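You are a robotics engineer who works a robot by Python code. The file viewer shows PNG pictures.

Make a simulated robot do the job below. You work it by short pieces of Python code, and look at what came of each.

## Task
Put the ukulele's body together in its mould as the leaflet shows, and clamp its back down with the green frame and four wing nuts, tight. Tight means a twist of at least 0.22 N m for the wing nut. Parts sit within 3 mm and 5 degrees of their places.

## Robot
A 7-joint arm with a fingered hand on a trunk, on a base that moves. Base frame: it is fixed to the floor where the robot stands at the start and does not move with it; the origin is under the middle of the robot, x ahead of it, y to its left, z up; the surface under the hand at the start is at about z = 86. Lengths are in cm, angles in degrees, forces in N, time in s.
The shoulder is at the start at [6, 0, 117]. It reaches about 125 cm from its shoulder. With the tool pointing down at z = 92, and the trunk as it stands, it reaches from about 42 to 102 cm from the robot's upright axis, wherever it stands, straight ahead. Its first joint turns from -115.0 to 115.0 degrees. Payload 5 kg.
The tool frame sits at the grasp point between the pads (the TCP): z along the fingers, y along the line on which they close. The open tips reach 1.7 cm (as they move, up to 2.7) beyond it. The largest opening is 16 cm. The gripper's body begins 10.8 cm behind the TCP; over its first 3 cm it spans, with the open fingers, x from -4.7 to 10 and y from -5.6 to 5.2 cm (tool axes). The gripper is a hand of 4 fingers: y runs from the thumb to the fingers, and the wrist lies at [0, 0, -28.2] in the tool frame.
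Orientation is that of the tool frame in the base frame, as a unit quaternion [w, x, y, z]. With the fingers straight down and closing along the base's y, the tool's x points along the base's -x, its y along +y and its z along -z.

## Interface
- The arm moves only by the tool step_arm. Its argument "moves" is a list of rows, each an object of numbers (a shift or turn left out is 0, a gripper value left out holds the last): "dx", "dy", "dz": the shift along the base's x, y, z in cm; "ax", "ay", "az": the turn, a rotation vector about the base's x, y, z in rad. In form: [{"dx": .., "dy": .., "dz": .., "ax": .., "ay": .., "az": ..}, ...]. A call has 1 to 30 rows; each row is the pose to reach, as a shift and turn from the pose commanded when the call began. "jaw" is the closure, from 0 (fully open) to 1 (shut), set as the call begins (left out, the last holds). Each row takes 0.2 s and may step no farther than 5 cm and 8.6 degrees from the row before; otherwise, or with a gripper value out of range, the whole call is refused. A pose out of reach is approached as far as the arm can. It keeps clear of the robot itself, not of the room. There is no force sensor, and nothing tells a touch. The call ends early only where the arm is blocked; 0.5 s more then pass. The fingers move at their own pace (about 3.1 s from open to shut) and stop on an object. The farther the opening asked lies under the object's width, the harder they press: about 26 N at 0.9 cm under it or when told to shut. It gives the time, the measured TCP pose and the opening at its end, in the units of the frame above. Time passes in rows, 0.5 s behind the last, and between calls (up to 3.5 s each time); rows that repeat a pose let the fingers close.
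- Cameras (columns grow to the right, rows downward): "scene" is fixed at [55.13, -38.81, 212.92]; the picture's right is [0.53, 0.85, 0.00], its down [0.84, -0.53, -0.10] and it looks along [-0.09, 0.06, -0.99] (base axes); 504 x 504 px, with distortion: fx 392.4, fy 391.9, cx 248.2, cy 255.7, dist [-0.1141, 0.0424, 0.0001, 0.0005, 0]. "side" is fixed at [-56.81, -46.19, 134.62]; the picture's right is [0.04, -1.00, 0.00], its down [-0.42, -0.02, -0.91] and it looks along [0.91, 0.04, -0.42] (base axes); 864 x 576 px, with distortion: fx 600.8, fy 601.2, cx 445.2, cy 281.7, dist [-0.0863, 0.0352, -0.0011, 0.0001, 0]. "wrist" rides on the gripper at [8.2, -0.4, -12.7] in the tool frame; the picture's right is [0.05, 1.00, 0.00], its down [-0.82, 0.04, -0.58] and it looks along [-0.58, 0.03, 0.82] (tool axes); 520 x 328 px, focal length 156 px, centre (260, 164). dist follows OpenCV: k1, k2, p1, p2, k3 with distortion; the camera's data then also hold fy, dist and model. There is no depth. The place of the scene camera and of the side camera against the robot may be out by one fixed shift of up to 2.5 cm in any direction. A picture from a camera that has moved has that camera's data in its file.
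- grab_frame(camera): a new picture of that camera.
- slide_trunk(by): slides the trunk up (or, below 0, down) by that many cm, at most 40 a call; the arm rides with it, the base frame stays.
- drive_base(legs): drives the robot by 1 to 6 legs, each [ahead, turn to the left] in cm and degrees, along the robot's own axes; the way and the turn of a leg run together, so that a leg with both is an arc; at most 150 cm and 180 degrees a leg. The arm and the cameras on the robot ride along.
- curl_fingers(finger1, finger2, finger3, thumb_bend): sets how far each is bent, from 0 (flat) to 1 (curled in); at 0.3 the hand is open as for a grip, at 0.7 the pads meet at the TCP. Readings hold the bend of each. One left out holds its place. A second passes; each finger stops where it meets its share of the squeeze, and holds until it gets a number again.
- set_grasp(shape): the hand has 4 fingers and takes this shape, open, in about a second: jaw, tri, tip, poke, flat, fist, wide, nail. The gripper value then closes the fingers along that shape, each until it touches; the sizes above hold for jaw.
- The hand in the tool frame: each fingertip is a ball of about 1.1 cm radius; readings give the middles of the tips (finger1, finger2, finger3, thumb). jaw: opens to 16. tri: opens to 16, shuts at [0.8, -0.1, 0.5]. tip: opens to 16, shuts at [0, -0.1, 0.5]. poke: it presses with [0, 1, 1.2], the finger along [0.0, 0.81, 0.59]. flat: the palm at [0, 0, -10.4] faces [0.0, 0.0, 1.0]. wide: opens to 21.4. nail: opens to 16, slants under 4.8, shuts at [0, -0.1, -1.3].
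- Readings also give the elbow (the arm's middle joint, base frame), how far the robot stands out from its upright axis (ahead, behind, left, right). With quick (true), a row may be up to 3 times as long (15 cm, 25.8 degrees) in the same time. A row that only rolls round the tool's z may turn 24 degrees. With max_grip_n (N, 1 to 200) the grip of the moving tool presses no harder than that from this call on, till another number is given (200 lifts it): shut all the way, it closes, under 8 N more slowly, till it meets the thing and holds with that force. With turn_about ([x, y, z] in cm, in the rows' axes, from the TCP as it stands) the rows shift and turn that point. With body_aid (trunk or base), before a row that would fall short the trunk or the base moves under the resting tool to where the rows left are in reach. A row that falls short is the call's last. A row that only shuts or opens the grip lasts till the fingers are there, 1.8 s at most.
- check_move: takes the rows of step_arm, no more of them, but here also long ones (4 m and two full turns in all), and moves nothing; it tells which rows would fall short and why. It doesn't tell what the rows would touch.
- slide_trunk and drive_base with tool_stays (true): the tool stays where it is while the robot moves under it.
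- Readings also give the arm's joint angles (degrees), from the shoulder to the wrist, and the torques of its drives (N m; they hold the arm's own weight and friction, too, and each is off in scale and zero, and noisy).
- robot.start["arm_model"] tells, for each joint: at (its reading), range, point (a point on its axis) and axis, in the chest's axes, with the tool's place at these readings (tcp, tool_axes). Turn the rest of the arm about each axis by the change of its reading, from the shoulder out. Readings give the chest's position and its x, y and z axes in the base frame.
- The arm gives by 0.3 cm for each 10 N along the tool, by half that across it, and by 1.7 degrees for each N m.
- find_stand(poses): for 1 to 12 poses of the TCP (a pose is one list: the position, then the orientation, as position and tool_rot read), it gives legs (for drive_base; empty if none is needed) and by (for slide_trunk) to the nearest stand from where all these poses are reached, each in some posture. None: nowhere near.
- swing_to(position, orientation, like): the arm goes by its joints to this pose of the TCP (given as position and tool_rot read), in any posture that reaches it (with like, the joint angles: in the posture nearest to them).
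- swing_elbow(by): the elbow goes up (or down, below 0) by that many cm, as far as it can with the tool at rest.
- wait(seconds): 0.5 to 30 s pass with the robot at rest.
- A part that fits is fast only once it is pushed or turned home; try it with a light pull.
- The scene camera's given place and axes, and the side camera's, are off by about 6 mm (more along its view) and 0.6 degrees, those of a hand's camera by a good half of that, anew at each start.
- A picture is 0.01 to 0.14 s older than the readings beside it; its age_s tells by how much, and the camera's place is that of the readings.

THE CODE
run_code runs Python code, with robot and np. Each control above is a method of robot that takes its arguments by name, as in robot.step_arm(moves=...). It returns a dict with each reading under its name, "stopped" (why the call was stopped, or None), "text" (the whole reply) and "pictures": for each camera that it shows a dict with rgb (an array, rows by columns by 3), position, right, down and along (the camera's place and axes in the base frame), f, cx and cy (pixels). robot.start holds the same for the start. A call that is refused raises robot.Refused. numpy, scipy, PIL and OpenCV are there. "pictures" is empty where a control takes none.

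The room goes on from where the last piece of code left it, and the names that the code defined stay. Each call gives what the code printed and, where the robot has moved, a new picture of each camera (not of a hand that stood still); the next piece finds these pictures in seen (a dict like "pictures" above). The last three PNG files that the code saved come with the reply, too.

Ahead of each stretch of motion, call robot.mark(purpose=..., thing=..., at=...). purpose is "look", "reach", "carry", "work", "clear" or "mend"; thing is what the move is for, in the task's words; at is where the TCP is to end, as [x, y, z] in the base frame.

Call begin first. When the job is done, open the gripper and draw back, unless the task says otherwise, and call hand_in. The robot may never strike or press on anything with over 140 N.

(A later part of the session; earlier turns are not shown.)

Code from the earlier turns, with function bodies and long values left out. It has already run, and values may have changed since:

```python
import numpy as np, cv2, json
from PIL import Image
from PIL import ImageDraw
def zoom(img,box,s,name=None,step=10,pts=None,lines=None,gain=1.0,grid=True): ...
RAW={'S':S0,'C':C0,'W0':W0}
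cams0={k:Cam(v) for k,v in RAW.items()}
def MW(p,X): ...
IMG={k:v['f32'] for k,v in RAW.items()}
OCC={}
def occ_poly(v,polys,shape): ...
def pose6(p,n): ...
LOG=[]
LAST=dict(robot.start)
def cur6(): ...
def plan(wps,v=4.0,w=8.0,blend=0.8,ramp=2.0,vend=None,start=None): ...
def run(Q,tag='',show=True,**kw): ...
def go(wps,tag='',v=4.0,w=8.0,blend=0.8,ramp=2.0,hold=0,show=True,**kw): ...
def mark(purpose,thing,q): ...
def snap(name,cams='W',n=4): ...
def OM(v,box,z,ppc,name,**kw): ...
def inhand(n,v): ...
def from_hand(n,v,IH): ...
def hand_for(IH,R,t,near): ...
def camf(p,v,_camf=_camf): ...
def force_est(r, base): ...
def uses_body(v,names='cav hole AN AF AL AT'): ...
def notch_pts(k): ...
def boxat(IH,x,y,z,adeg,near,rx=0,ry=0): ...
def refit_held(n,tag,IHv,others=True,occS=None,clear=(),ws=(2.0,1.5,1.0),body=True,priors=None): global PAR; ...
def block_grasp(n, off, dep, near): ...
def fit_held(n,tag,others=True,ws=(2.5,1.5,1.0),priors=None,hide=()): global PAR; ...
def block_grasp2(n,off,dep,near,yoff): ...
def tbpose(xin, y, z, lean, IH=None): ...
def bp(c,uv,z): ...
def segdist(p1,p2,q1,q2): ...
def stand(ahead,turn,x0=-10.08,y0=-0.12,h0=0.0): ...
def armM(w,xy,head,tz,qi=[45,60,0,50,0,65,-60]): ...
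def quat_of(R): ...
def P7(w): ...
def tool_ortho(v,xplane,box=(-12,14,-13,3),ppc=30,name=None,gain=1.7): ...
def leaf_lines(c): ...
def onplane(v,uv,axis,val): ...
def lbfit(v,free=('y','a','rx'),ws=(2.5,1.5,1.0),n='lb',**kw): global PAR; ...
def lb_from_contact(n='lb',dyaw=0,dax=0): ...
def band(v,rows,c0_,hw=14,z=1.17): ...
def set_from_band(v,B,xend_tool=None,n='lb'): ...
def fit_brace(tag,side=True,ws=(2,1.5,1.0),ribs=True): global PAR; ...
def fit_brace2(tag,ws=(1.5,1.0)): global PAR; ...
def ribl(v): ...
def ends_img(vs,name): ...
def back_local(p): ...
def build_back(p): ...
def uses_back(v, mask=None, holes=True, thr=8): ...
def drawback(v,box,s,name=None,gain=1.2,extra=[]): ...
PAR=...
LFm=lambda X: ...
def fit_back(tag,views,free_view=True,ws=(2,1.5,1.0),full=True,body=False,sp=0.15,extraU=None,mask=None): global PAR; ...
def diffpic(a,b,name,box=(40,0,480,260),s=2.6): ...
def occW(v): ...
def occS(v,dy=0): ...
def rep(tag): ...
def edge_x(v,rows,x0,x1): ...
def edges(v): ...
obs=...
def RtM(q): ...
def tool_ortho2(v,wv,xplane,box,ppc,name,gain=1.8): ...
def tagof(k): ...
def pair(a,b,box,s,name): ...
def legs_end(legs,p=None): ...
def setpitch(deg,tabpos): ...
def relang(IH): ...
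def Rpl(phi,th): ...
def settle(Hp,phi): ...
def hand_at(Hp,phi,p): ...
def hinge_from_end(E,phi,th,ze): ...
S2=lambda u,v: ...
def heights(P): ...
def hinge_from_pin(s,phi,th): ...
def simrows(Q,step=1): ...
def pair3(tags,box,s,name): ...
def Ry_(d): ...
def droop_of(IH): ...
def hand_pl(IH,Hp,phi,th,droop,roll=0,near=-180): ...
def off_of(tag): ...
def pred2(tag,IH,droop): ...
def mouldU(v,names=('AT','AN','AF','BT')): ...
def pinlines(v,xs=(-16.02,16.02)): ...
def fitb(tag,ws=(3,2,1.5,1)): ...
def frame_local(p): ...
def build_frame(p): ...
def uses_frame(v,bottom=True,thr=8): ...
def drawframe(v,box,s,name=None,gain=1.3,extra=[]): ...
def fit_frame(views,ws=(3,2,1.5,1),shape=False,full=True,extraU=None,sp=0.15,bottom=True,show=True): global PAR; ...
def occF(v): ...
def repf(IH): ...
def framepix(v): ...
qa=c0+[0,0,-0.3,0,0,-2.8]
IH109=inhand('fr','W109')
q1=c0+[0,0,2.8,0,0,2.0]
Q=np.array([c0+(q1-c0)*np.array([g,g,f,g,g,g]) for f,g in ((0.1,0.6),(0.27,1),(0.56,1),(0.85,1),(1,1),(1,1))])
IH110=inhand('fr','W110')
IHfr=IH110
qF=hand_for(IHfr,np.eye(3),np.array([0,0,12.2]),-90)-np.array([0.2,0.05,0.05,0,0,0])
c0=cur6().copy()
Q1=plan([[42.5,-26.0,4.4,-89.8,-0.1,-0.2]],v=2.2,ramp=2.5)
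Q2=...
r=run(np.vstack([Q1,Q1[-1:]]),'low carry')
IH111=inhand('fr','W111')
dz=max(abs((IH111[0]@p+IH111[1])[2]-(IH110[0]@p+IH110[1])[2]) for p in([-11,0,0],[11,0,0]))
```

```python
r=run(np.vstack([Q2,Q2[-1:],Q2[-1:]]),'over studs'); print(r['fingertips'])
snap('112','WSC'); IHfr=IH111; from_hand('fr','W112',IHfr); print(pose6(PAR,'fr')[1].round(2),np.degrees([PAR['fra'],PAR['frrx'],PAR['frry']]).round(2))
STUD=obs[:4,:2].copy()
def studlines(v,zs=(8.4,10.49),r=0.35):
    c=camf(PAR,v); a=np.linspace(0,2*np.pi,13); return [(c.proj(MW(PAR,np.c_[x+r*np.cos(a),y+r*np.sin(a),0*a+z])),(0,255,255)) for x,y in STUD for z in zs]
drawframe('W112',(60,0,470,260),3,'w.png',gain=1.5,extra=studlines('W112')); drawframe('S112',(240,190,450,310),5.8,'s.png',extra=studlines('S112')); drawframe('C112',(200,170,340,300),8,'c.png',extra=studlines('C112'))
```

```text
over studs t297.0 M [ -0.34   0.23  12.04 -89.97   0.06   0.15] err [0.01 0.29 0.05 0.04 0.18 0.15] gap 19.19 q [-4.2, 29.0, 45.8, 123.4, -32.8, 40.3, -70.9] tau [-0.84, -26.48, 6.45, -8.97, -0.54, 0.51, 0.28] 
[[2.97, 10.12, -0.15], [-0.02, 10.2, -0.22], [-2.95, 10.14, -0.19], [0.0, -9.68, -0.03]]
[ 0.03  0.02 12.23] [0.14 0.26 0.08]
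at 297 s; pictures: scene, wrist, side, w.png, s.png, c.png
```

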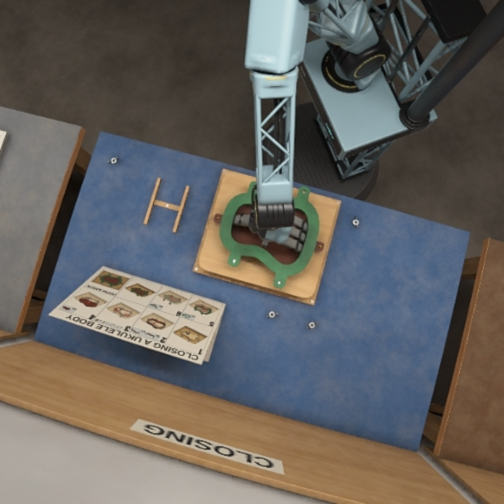

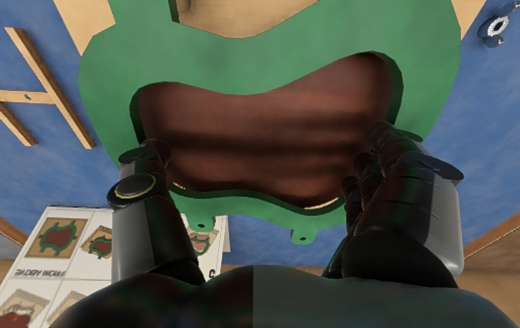

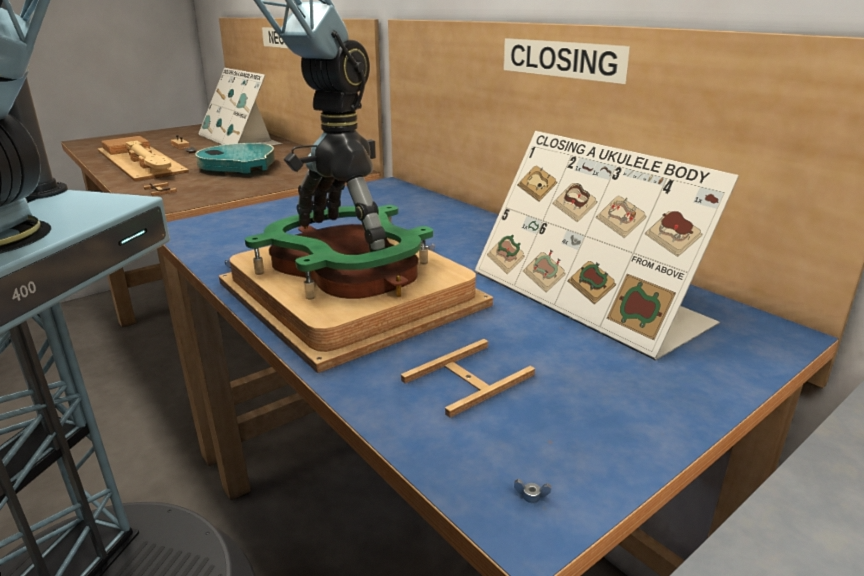

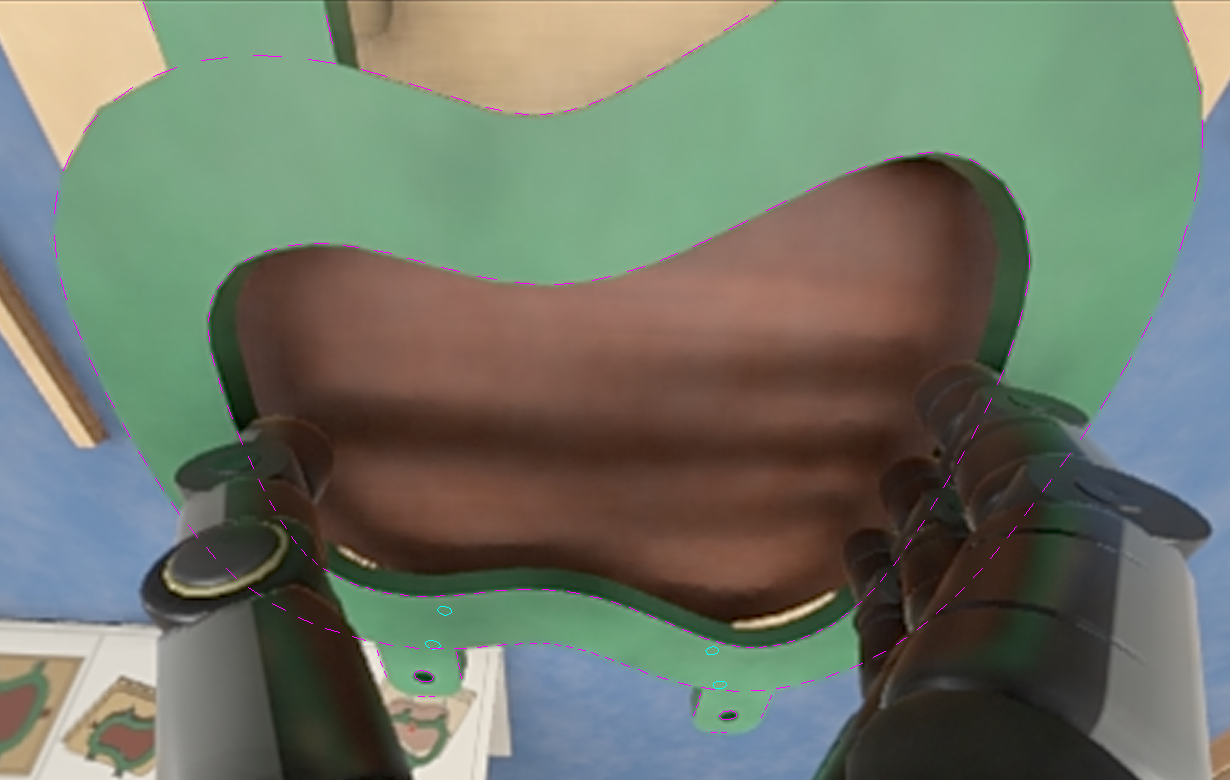

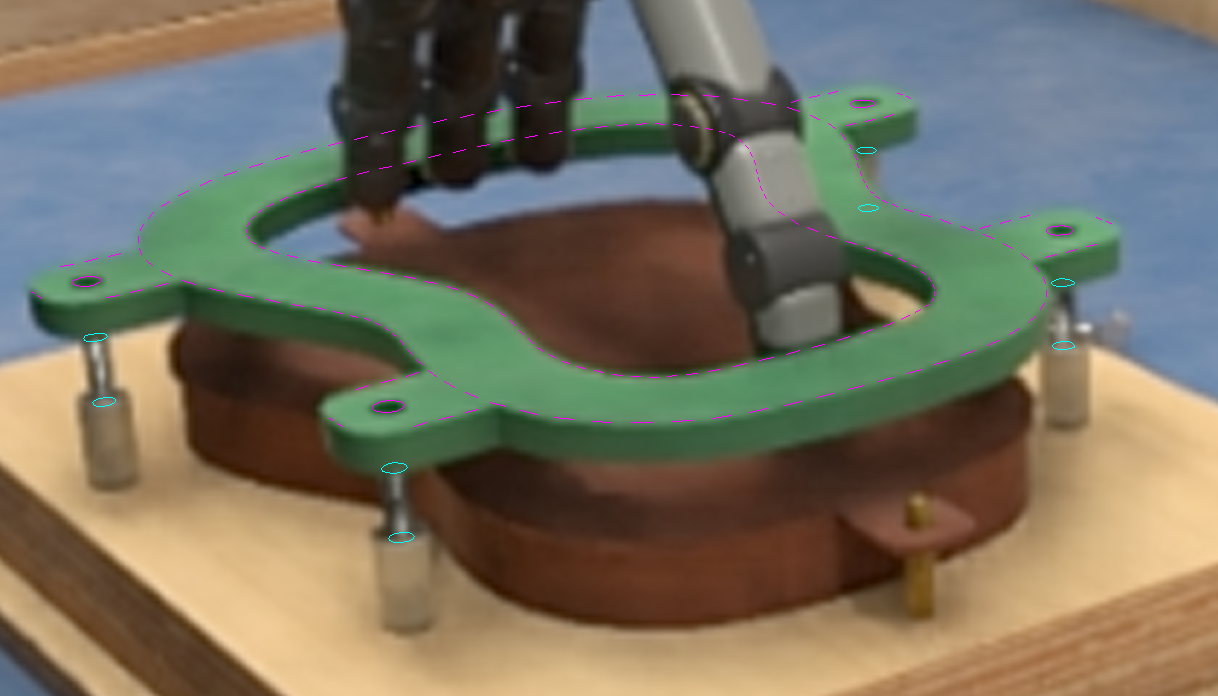

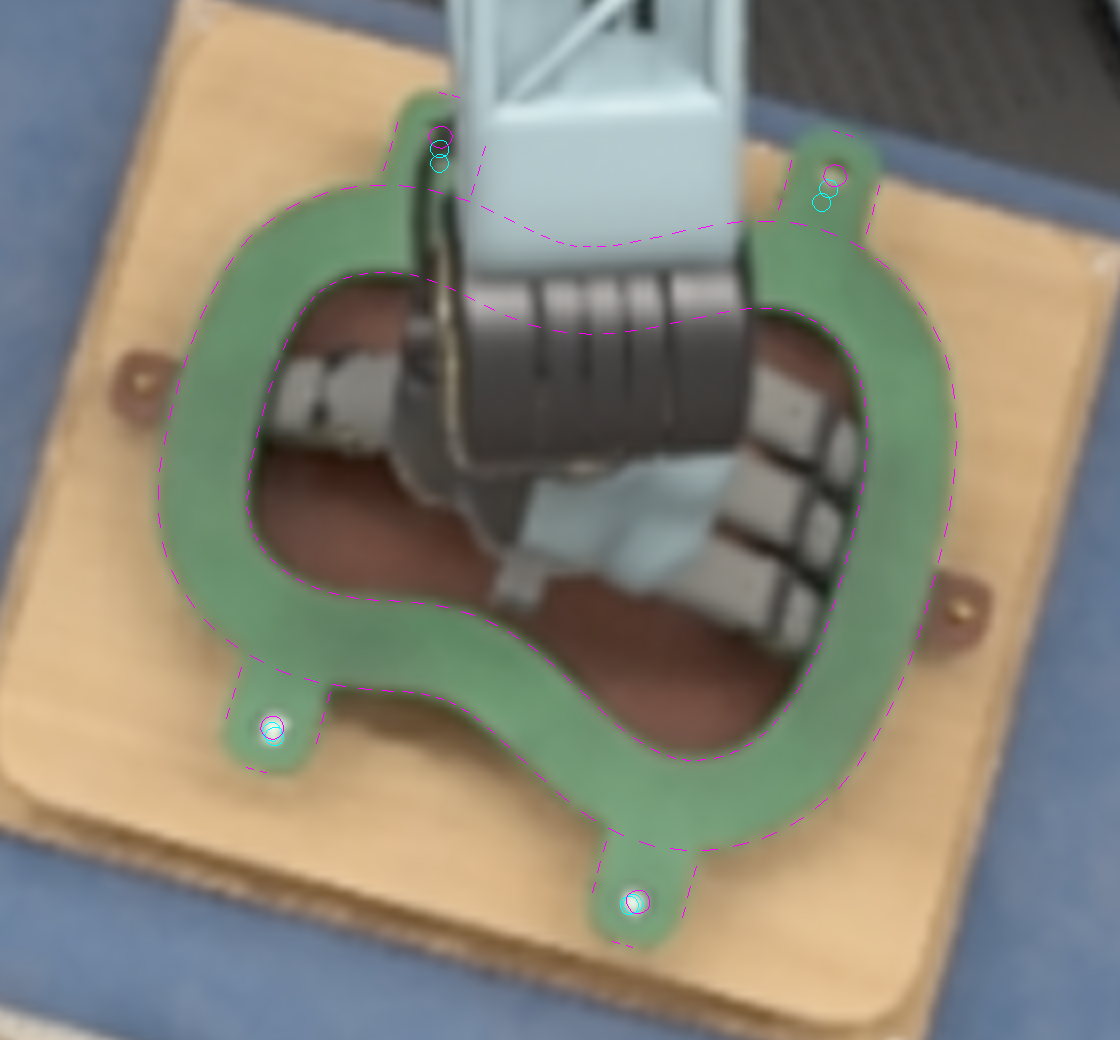

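```python
snap('112','SC',10)
occF('W112'); occ_poly('S112',[[(292,150),(380,150),(382,222),(389,232),(389,252),(366,252),(358,225),(352,200),(344,200),(343,224),(294,232)]],IMG['S112'].shape)
occ_poly('C112',[[(249,160),(296,160),(298,213),(311,222),(302,256),(260,250),(246,228),(232,227),(232,212),(249,211)]],IMG['C112'].shape)
m=fit_frame(['W112','S112','C112']); R,t=pose6(PAR,'fr'); print(np.degrees([PAR['fra'],PAR['frrx'],PAR['frry']]).round(2),off_of('112').round(2))
def holes_fr():
    R,t=pose6(PAR,'fr'); return np.array([R@[x,y,-1.15]+t for x,y in((PAR['fxN'],PAR['fyN']),(PAR['fxN'],-PAR['fyN']),(PAR['fxT'],PAR['fyT']),(PAR['fxT'],-PAR['fyT']))])
print((holes_fr()-np.c_[STUD,np.zeros(4)]).round(2)); repf(inhand('fr','W112'))
def crops(v,boxes,s,name,fn):
    ims=[fn(v,b,s) for b in boxes]; im=Image.new('RGB',(sum(a.width+4 for a in ims),max(a.height for a in ims))); x=0
    for a in ims: im.paste(a,(x,0)); x+=a.width+4
    im.save(name)
crops('S112',[(244,232,274,280),(294,254,324,302),(408,224,438,272)],13,'s.png',lambda v,b,s:drawframe(v,b,s,extra=studlines(v,(5.77,8.4,10.49),0.3),gain=1.5))
crops('C112',[(225,252,243,270),(270,274,288,292),(295,183,313,201)],22,'c.png',lambda v,b,s:drawframe(v,b,s,extra=studlines(v,(10.49,),0.3),gain=1.0))
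```

```text
{'frx': (-0.085, 0.009), 'fry': (0.061, 0.008), 'fra': (0.002, 0.001), 'frz': (12.272, 0.006), 'frrx': (0.003, 0.0), 'frry': (-0.0, 0.0), 'W112dx': (-0.119, 0.016), 'W112dy': (-0.035, 0.015), 'W112dz': (0.037, 0.008), 'W112rx': (0.001, 0.001), 'W112ry': (-0.0, 0.001), 'W112rz': (-0.001, 0.001)}
[ 0.14  0.18 -0.  ] [0.12 0.12 0.12 0.1  0.21 0.05]
[[-0.09  0.01 11.16]
 [-0.03  0.08 11.09]
 [-0.12  0.07 11.17]
 [-0.05  0.09 11.08]]
[[0.0, -10.86, -0.15], [0.02, 11.14, -0.17], [12.01, 0.13, -0.18], [-11.99, 0.15, -0.14]] yaw 0.04
at 297 s; pictures: s.png, c.png
```

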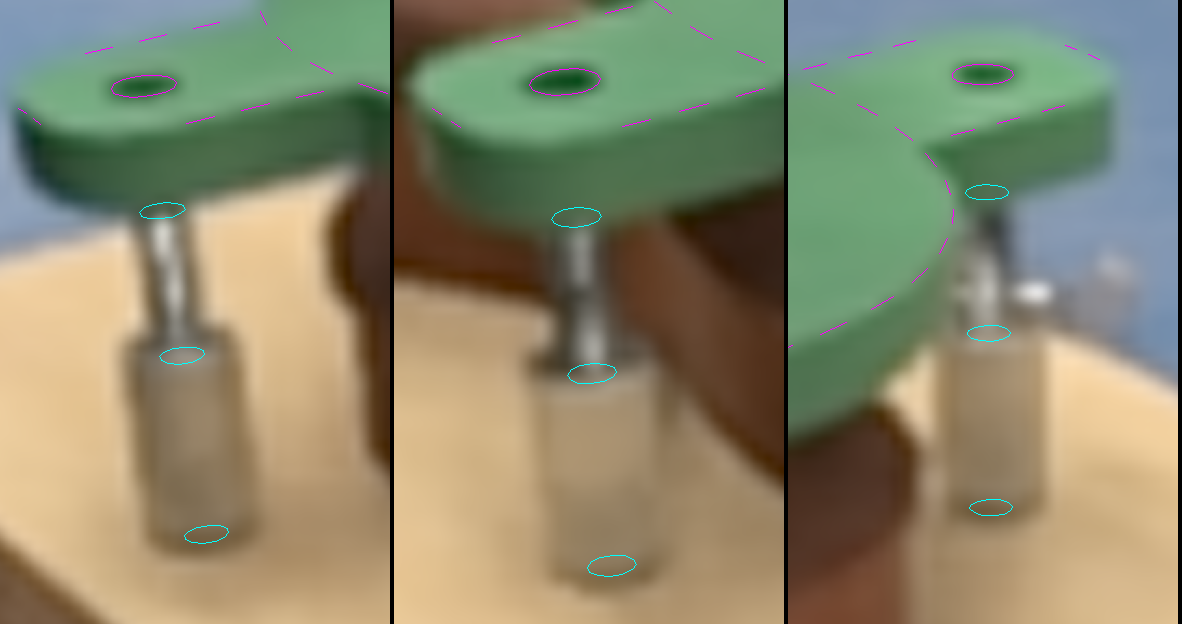

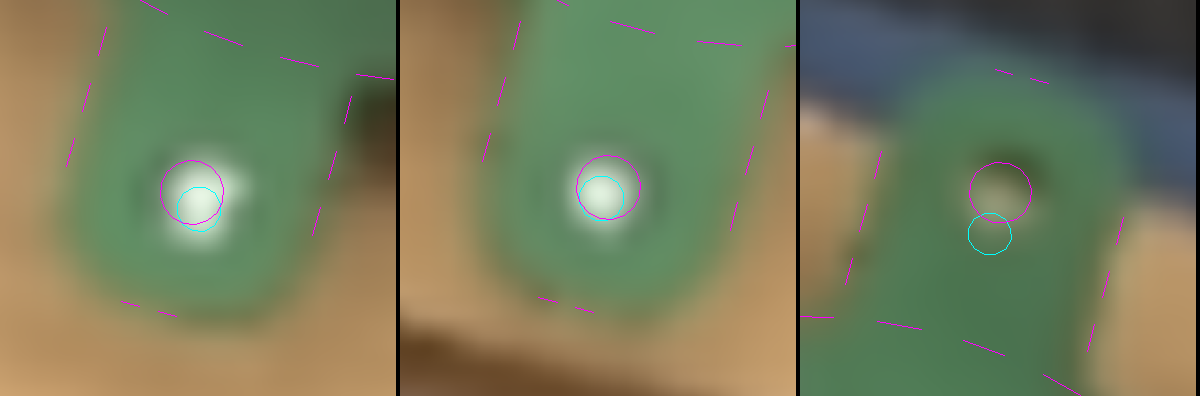

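```python
q=cur6().copy(); q+=[0.08,-0.08,-0.5,-0.12,-0.15,0]
r=go([q],'near studs',v=0.3,hold=2)
def fitF(tag,show=True):
    snap(tag,'W',3); snap(tag,'SC',8); occF('W'+tag); OCC['S'+tag]=cv2.dilate(OCC['S112'],np.ones((21,3),np.uint8),anchor=(1,20)); OCC['C'+tag]=OCC['C112']
    from_hand('fr','W'+tag,IHfr); m=fit_frame(['W'+tag,'S'+tag,'C'+tag],show=False); R,t=pose6(PAR,'fr')
    print(t.round(2),np.degrees([PAR['fra'],PAR['frrx'],PAR['frry']]).round(2),'off',off_of(tag).round(2)); print((holes_fr()-np.c_[STUD,np.zeros(4)]).round(2).tolist()); repf(inhand('fr','W'+tag))
    if show:
        crops('S'+tag,[(244,232,274,280),(294,254,324,302),(408,224,438,272)],13,'s.png',lambda v,b,s:drawframe(v,b,s,extra=studlines(v,(8.4,10.49),0.37),gain=1.5))
fitF('113')
```

```text
near studs t298.3 M [ -0.25  -0.    11.57 -89.97   0.06   0.15] err [0.02 0.15 0.08 0.16 0.33 0.15] gap 19.19 q [-4.8, 29.5, 45.3, 123.4, -33.4, 39.9, -70.3] tau [-1.29, -26.92, 6.51, -8.36, -0.69, 0.46, 0.17] 
[-0.02 -0.   11.79] [0.09 0.18 0.04] off [0.1  0.14 0.15 0.18 0.37 0.11]
[[-0.02, -0.04, 10.69], [0.02, 0.02, 10.61], [-0.05, 0.0, 10.68], [-0.0, 0.02, 10.59]]
[[0.0, -10.86, -0.14], [0.02, 11.14, -0.17], [12.01, 0.13, -0.17], [-11.99, 0.15, -0.13]] yaw 0.05
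at 298 s; pictures: scene, wrist, side, s.png
```

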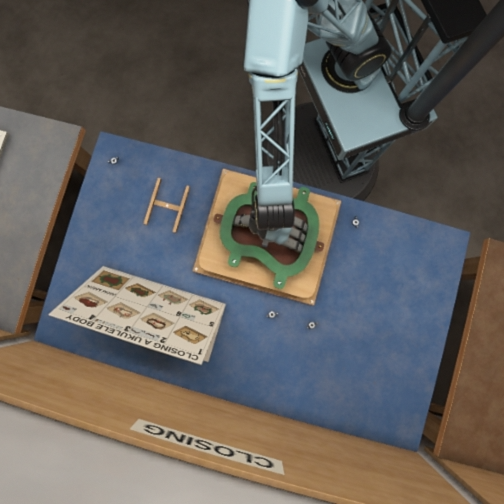

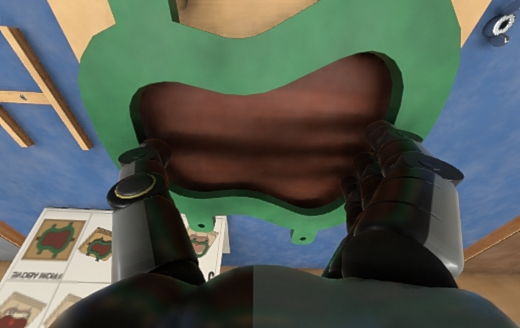

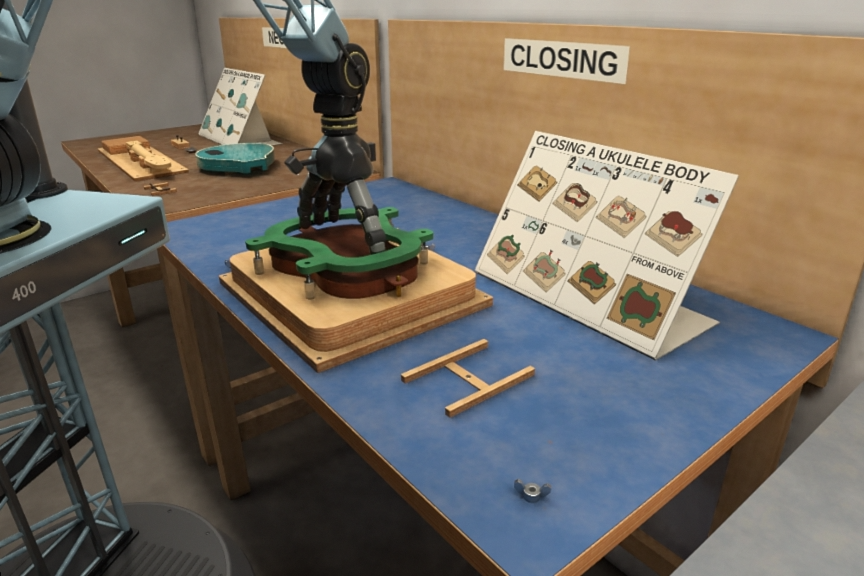

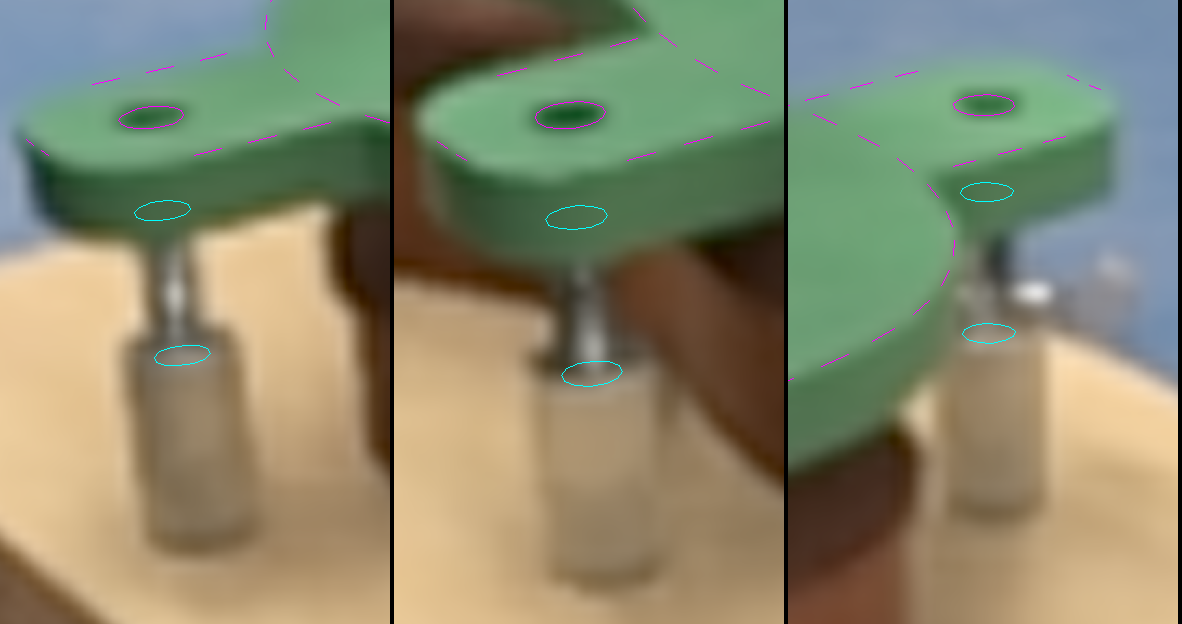

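```python
base=LAST; q=cur6().copy(); q+=[0.01,0.01,-0.8,0,0,0]
r=go([q],'start studs',v=0.25,hold=1); print(r['fingertips'],force_est(r,base).round(1))
fitF('114')
```

```text
start studs t299.8 M [ -0.37   0.02  10.6  -89.97   0.06   0.15] err [-0.12  0.16 -0.09  0.16  0.33  0.15] gap 19.19 q [-5.5, 30.2, 44.5, 123.6, -34.3, 39.1, -69.6] tau [-0.87, -27.76, 6.94, -8.9, -0.6, 0.25, 0.23] 
[[2.97, 10.12, -0.15], [-0.02, 10.2, -0.22], [-2.95, 10.14, -0.19], [0.0, -9.68, -0.03]] [-0.4 -0.4 -1.4]
[-0.05 -0.03 10.95] [0.12 0.18 0.03] off [0.07 0.09 0.11 0.22 0.36 0.1 ]
[[-0.05, -0.08, 9.84], [0.0, -0.01, 9.77], [-0.08, -0.02, 9.84], [-0.02, -0.01, 9.76]]
[[0.01, -10.86, -0.14], [0.02, 11.14, -0.16], [12.01, 0.13, -0.17], [-11.99, 0.14, -0.13]] yaw 0.03
at 300 s; pictures: scene, wrist, side, s.png
```

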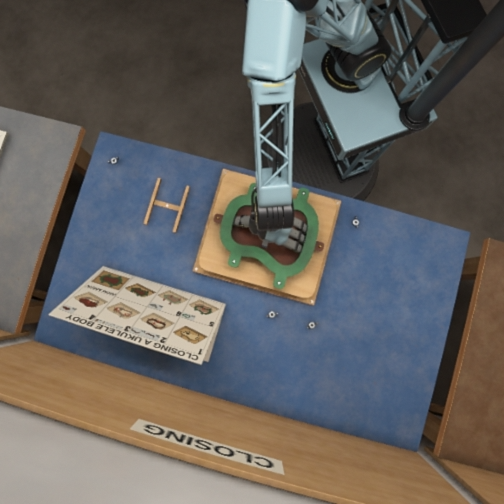

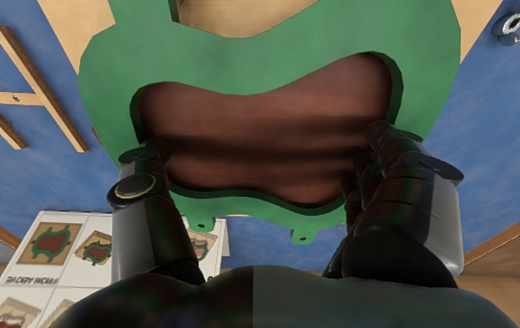

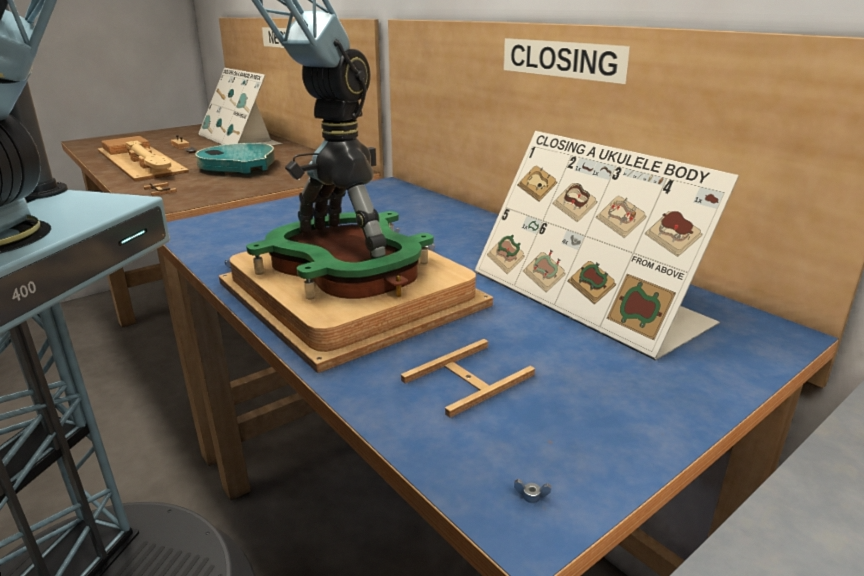

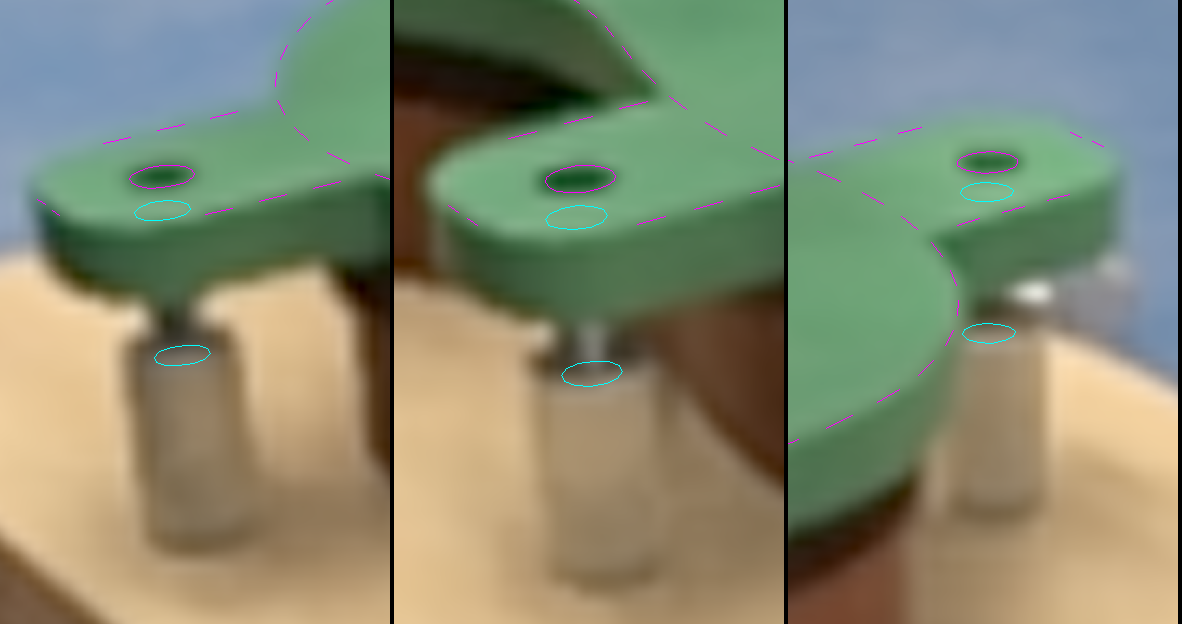

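```python
q=cur6().copy(); q+=[0.04,0.03,-1.33,0,0,0]
r=go([q],'seat frame',v=0.35,hold=1); print(r['fingertips'],force_est(r,base).round(1))
fitF('115')
```

```text
seat frame t301.3 M [ -0.16   0.05   9.59 -89.86  -0.09   0.21] err [0.05 0.15 0.23 0.27 0.18 0.21] gap 19.19 q [-6.6, 31.1, 43.2, 123.9, -35.6, 37.8, -68.4] tau [-1.71, -24.12, 5.98, -6.61, -0.64, 0.36, 0.19] 
[[2.97, 10.12, -0.15], [-0.02, 10.2, -0.22], [-2.95, 10.14, -0.19], [-0.03, -9.92, -0.01]] [ 0.5 -0.5  6.3]
[0.01 0.   9.8 ] [0.16 0.   0.02] off [0.08 0.1  0.29 0.23 0.25 0.17]
[[0.0, -0.05, 8.65], [0.07, 0.01, 8.65], [-0.03, 0.02, 8.64], [0.05, 0.03, 8.64]]
[[0.0, -10.86, -0.11], [0.02, 11.14, -0.17], [12.01, 0.13, -0.15], [-11.99, 0.15, -0.14]] yaw 0.06
at 301 s; pictures: scene, wrist, side, s.png
```

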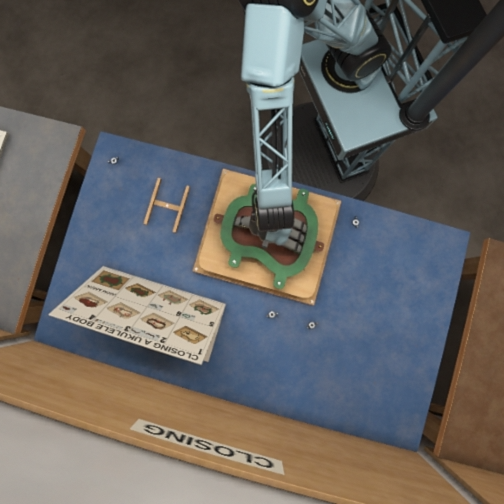

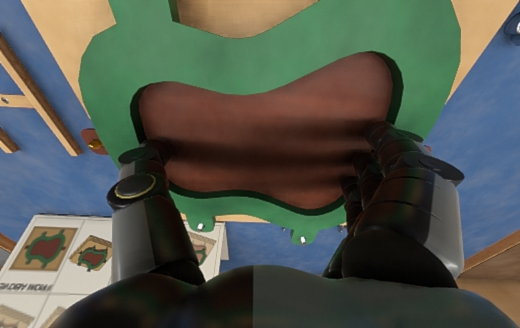

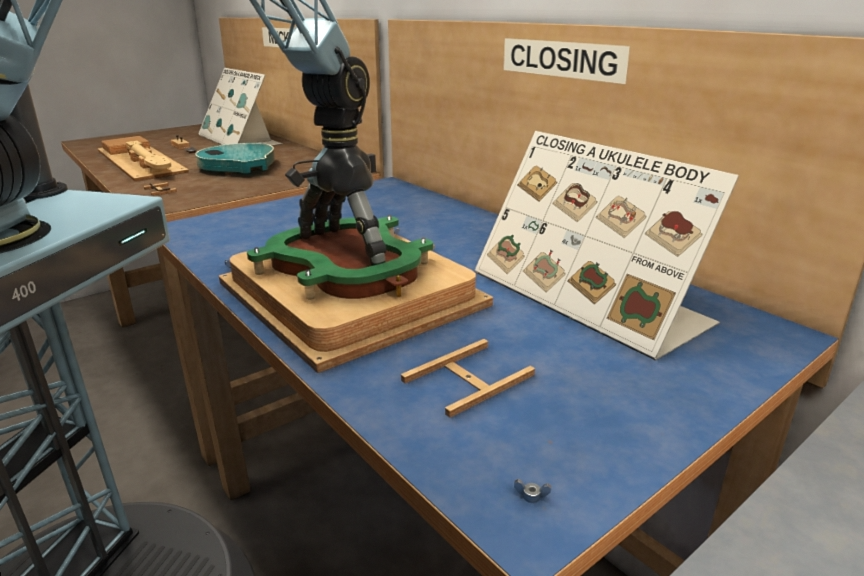

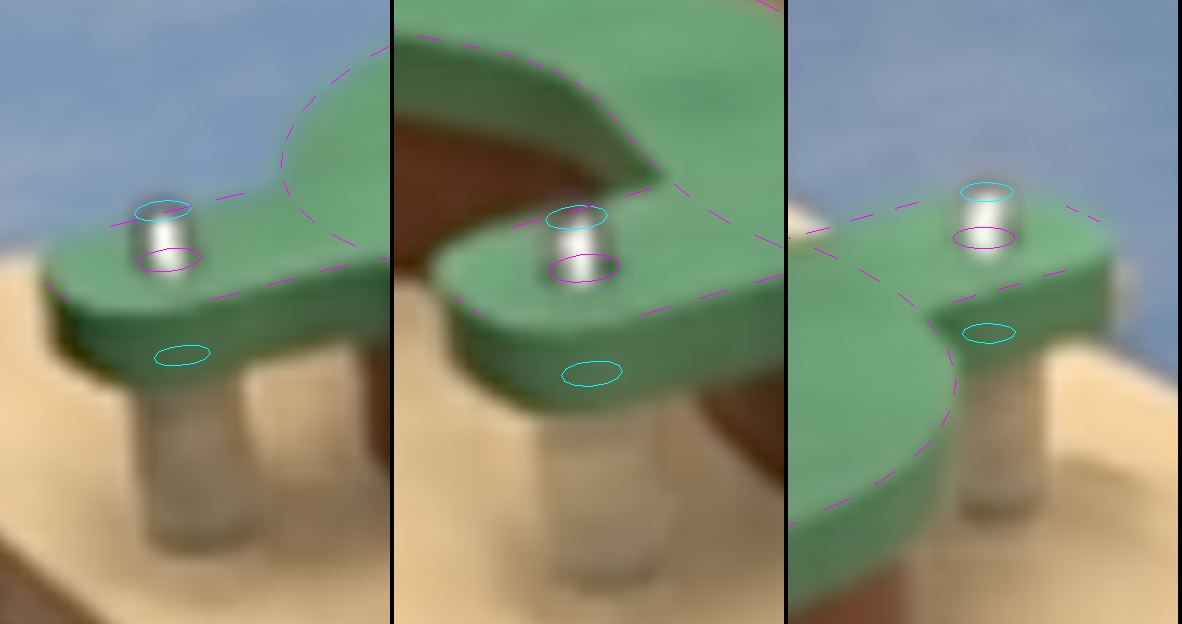

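```python
def nutviews(P,views,half=3.2,s=None,size=300):
    ims=[]
    for v in views:
        c=camf(PAR,v); X=MW(PAR,np.array([P[0],P[1],0.8])); d=(X-c.p)@c.R[2]
        if d<3: continue
        uv=c.proj(X[None])[0]; h=max(half*c.f/d if hasattr(c,'f') else half*156/d,6); h=int(round(h))
        a=zoom(IMG[v],(int(uv[0])-h,int(uv[1])-h,int(uv[0])+h,int(uv[1])+h),size/(2*h),gain=1.5,grid=False); ImageDraw.Draw(a).text((4,4),v,fill=(255,255,0)); ims.append(a)
    return ims
def sheet(ims,name,cols=4):
    w=max(a.width for a in ims); h=max(a.height for a in ims); im=Image.new('RGB',(cols*(w+3),((len(ims)+cols-1)//cols)*(h+3)))
    for i,a in enumerate(ims): im.paste(a,((i%cols)*(w+3),(i//cols)*(h+3)))
    im.save(name)
NUT={'n1':(-56.7,10.8),'n2':(26.5,12.2),'n3':(8.1,-23.8),'n4':(21.2,-23.6)}
def bestviews(P,n=8):
    o=[]
    for v in RAW:
        if v[0]!='W' or v not in cams0: continue
        c=camf(PAR,v); X=MW(PAR,np.array([P[0],P[1],0.8])); d=(X-c.p)@c.R[2]
        if d<3: continue
        uv=c.proj(X[None])[0]
        if 12<uv[0]<508 and 10<uv[1]<255 and not(uv[1]>125 and (100<uv[0]<245 or 275<uv[0]<470)): o.append((d,v))
    return [v for d,v in sorted(o)[:n]]
for k in NUT: print(k,bestviews(NUT[k],12))
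sheet(nutviews(NUT['n2'],bestviews(NUT['n2'],11)+['C115']),'w.png')
sheet(nutviews(NUT['n1'],bestviews(NUT['n1'],10)+['S115','C115']),'s.png')
sheet(nutviews(NUT['n3'],bestviews(NUT['n3'],5)+['C115'])+nutviews(NUT['n4'],bestviews(NUT['n4'],5)+['C115']),'c.png')
```

```text
n1 ['W89', 'W90', 'W91', 'W88', 'W92']
n2 ['W71', 'W72', 'W70', 'W69', 'W68', 'W113', 'W112', 'W73', 'W5', 'W20', 'W0', 'W48']
n3 ['W46', 'W47', 'W45', 'W86', 'W3', 'W17', 'W12', 'W11', 'W16', 'W15', 'W14', 'W18']
n4 ['W111', 'W100', 'W95', 'W99', 'W96', 'W97', 'W98', 'W19', 'W94']
at 301 s; pictures: w.png, s.png, c.png
```

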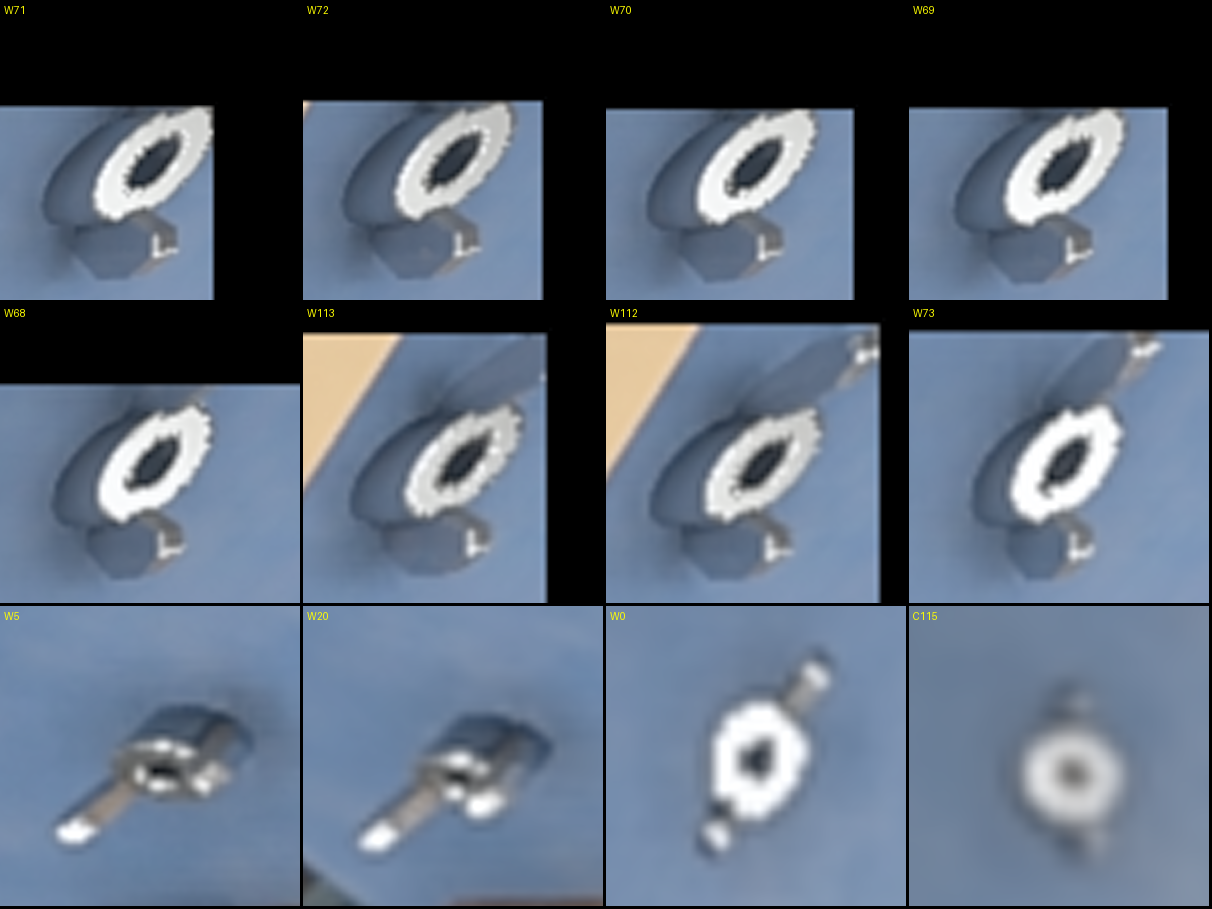

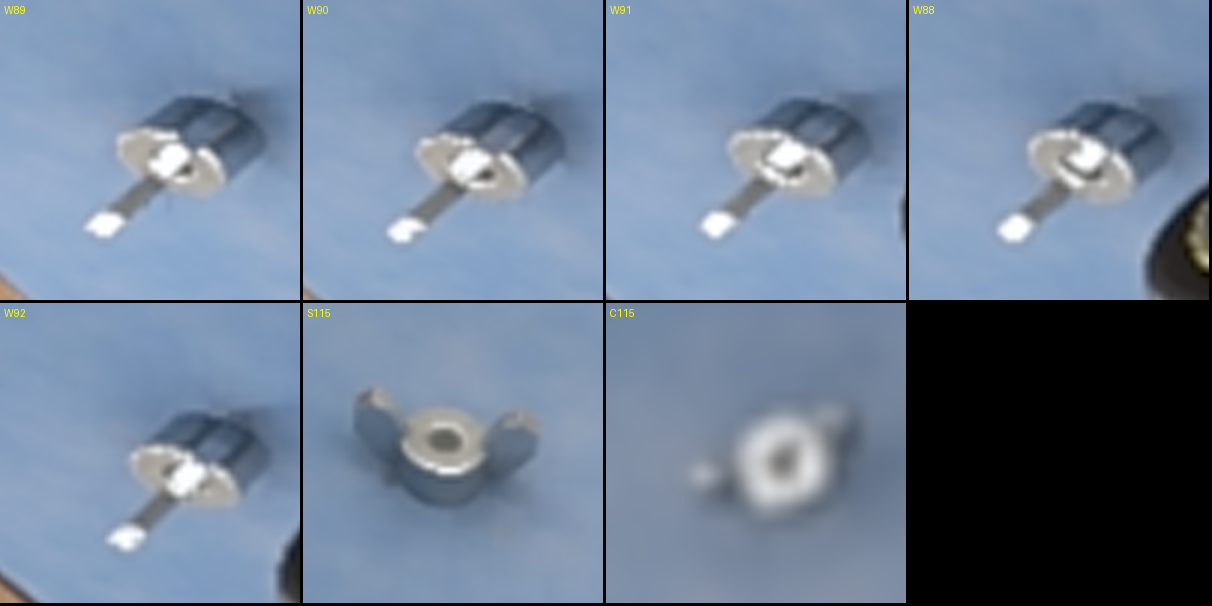

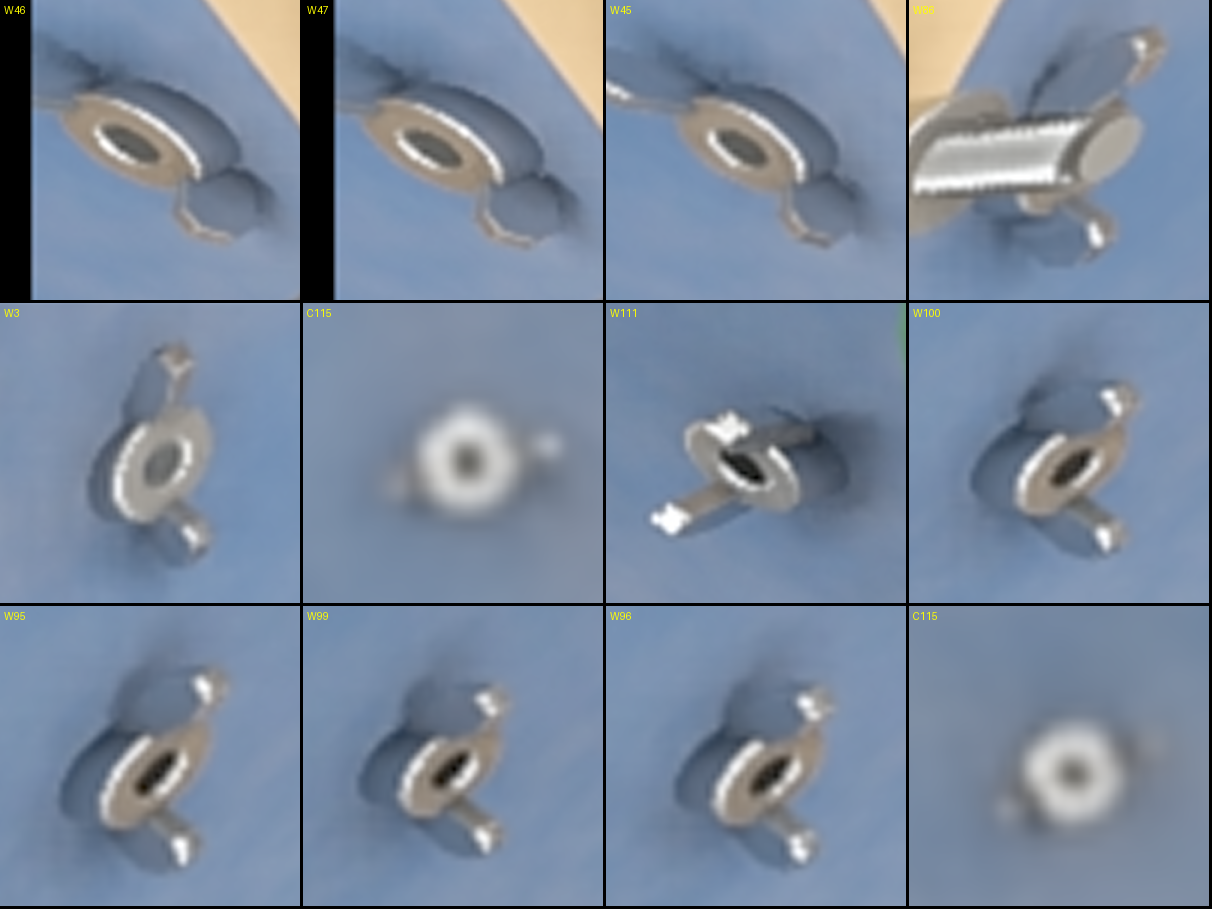

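```python
PAR.update(nR=0.97,nH=1.1,nr=0.38)
for k,(x,y),a in (('n1',NUT['n1'],45),('n2',NUT['n2'],-68),('n3',NUT['n3'],28),('n4',NUT['n4'],38)):
    PAR.update({k+'x':x,k+'y':y,k+'a':np.radians(a),k+'z':0.,k+'rx':0.,k+'ry':0.})
AA=np.linspace(0,2*np.pi,37)
def nut_local(p):
    cr=lambda r,z:np.c_[r*np.cos(AA),r*np.sin(AA),0*AA+z]
    return {'top':cr(p['nR'],p['nH']),'hole':cr(p['nr'],p['nH']),'bot':cr(p['nR'],0)}
def orthos(k,views,z,half=3,ppc=50):
    o=[]
    for v in views:
        a=OM(v,(PAR[k+'x']-half,PAR[k+'x']+half,PAR[k+'y']-half,PAR[k+'y']+half),z,ppc,None,step=1,gain=1.4); ImageDraw.Draw(a).text((30,20),v,fill=(255,255,0)); o.append(a)
    return o
sheet(orthos('n4',['W111','W100','W95','W19','W94','C115'],1.1)+orthos('n2',['W112','W73','W5','W20','W0','C115'],1.1),'w.png')
sheet(orthos('n3',['W45','W3','W17','W12','W16','C115'],1.1)+orthos('n1',['W89','W88','W92','S115','C115'],1.1),'s.png')
```

```text
at 301 s; pictures: w.png, s.png
```

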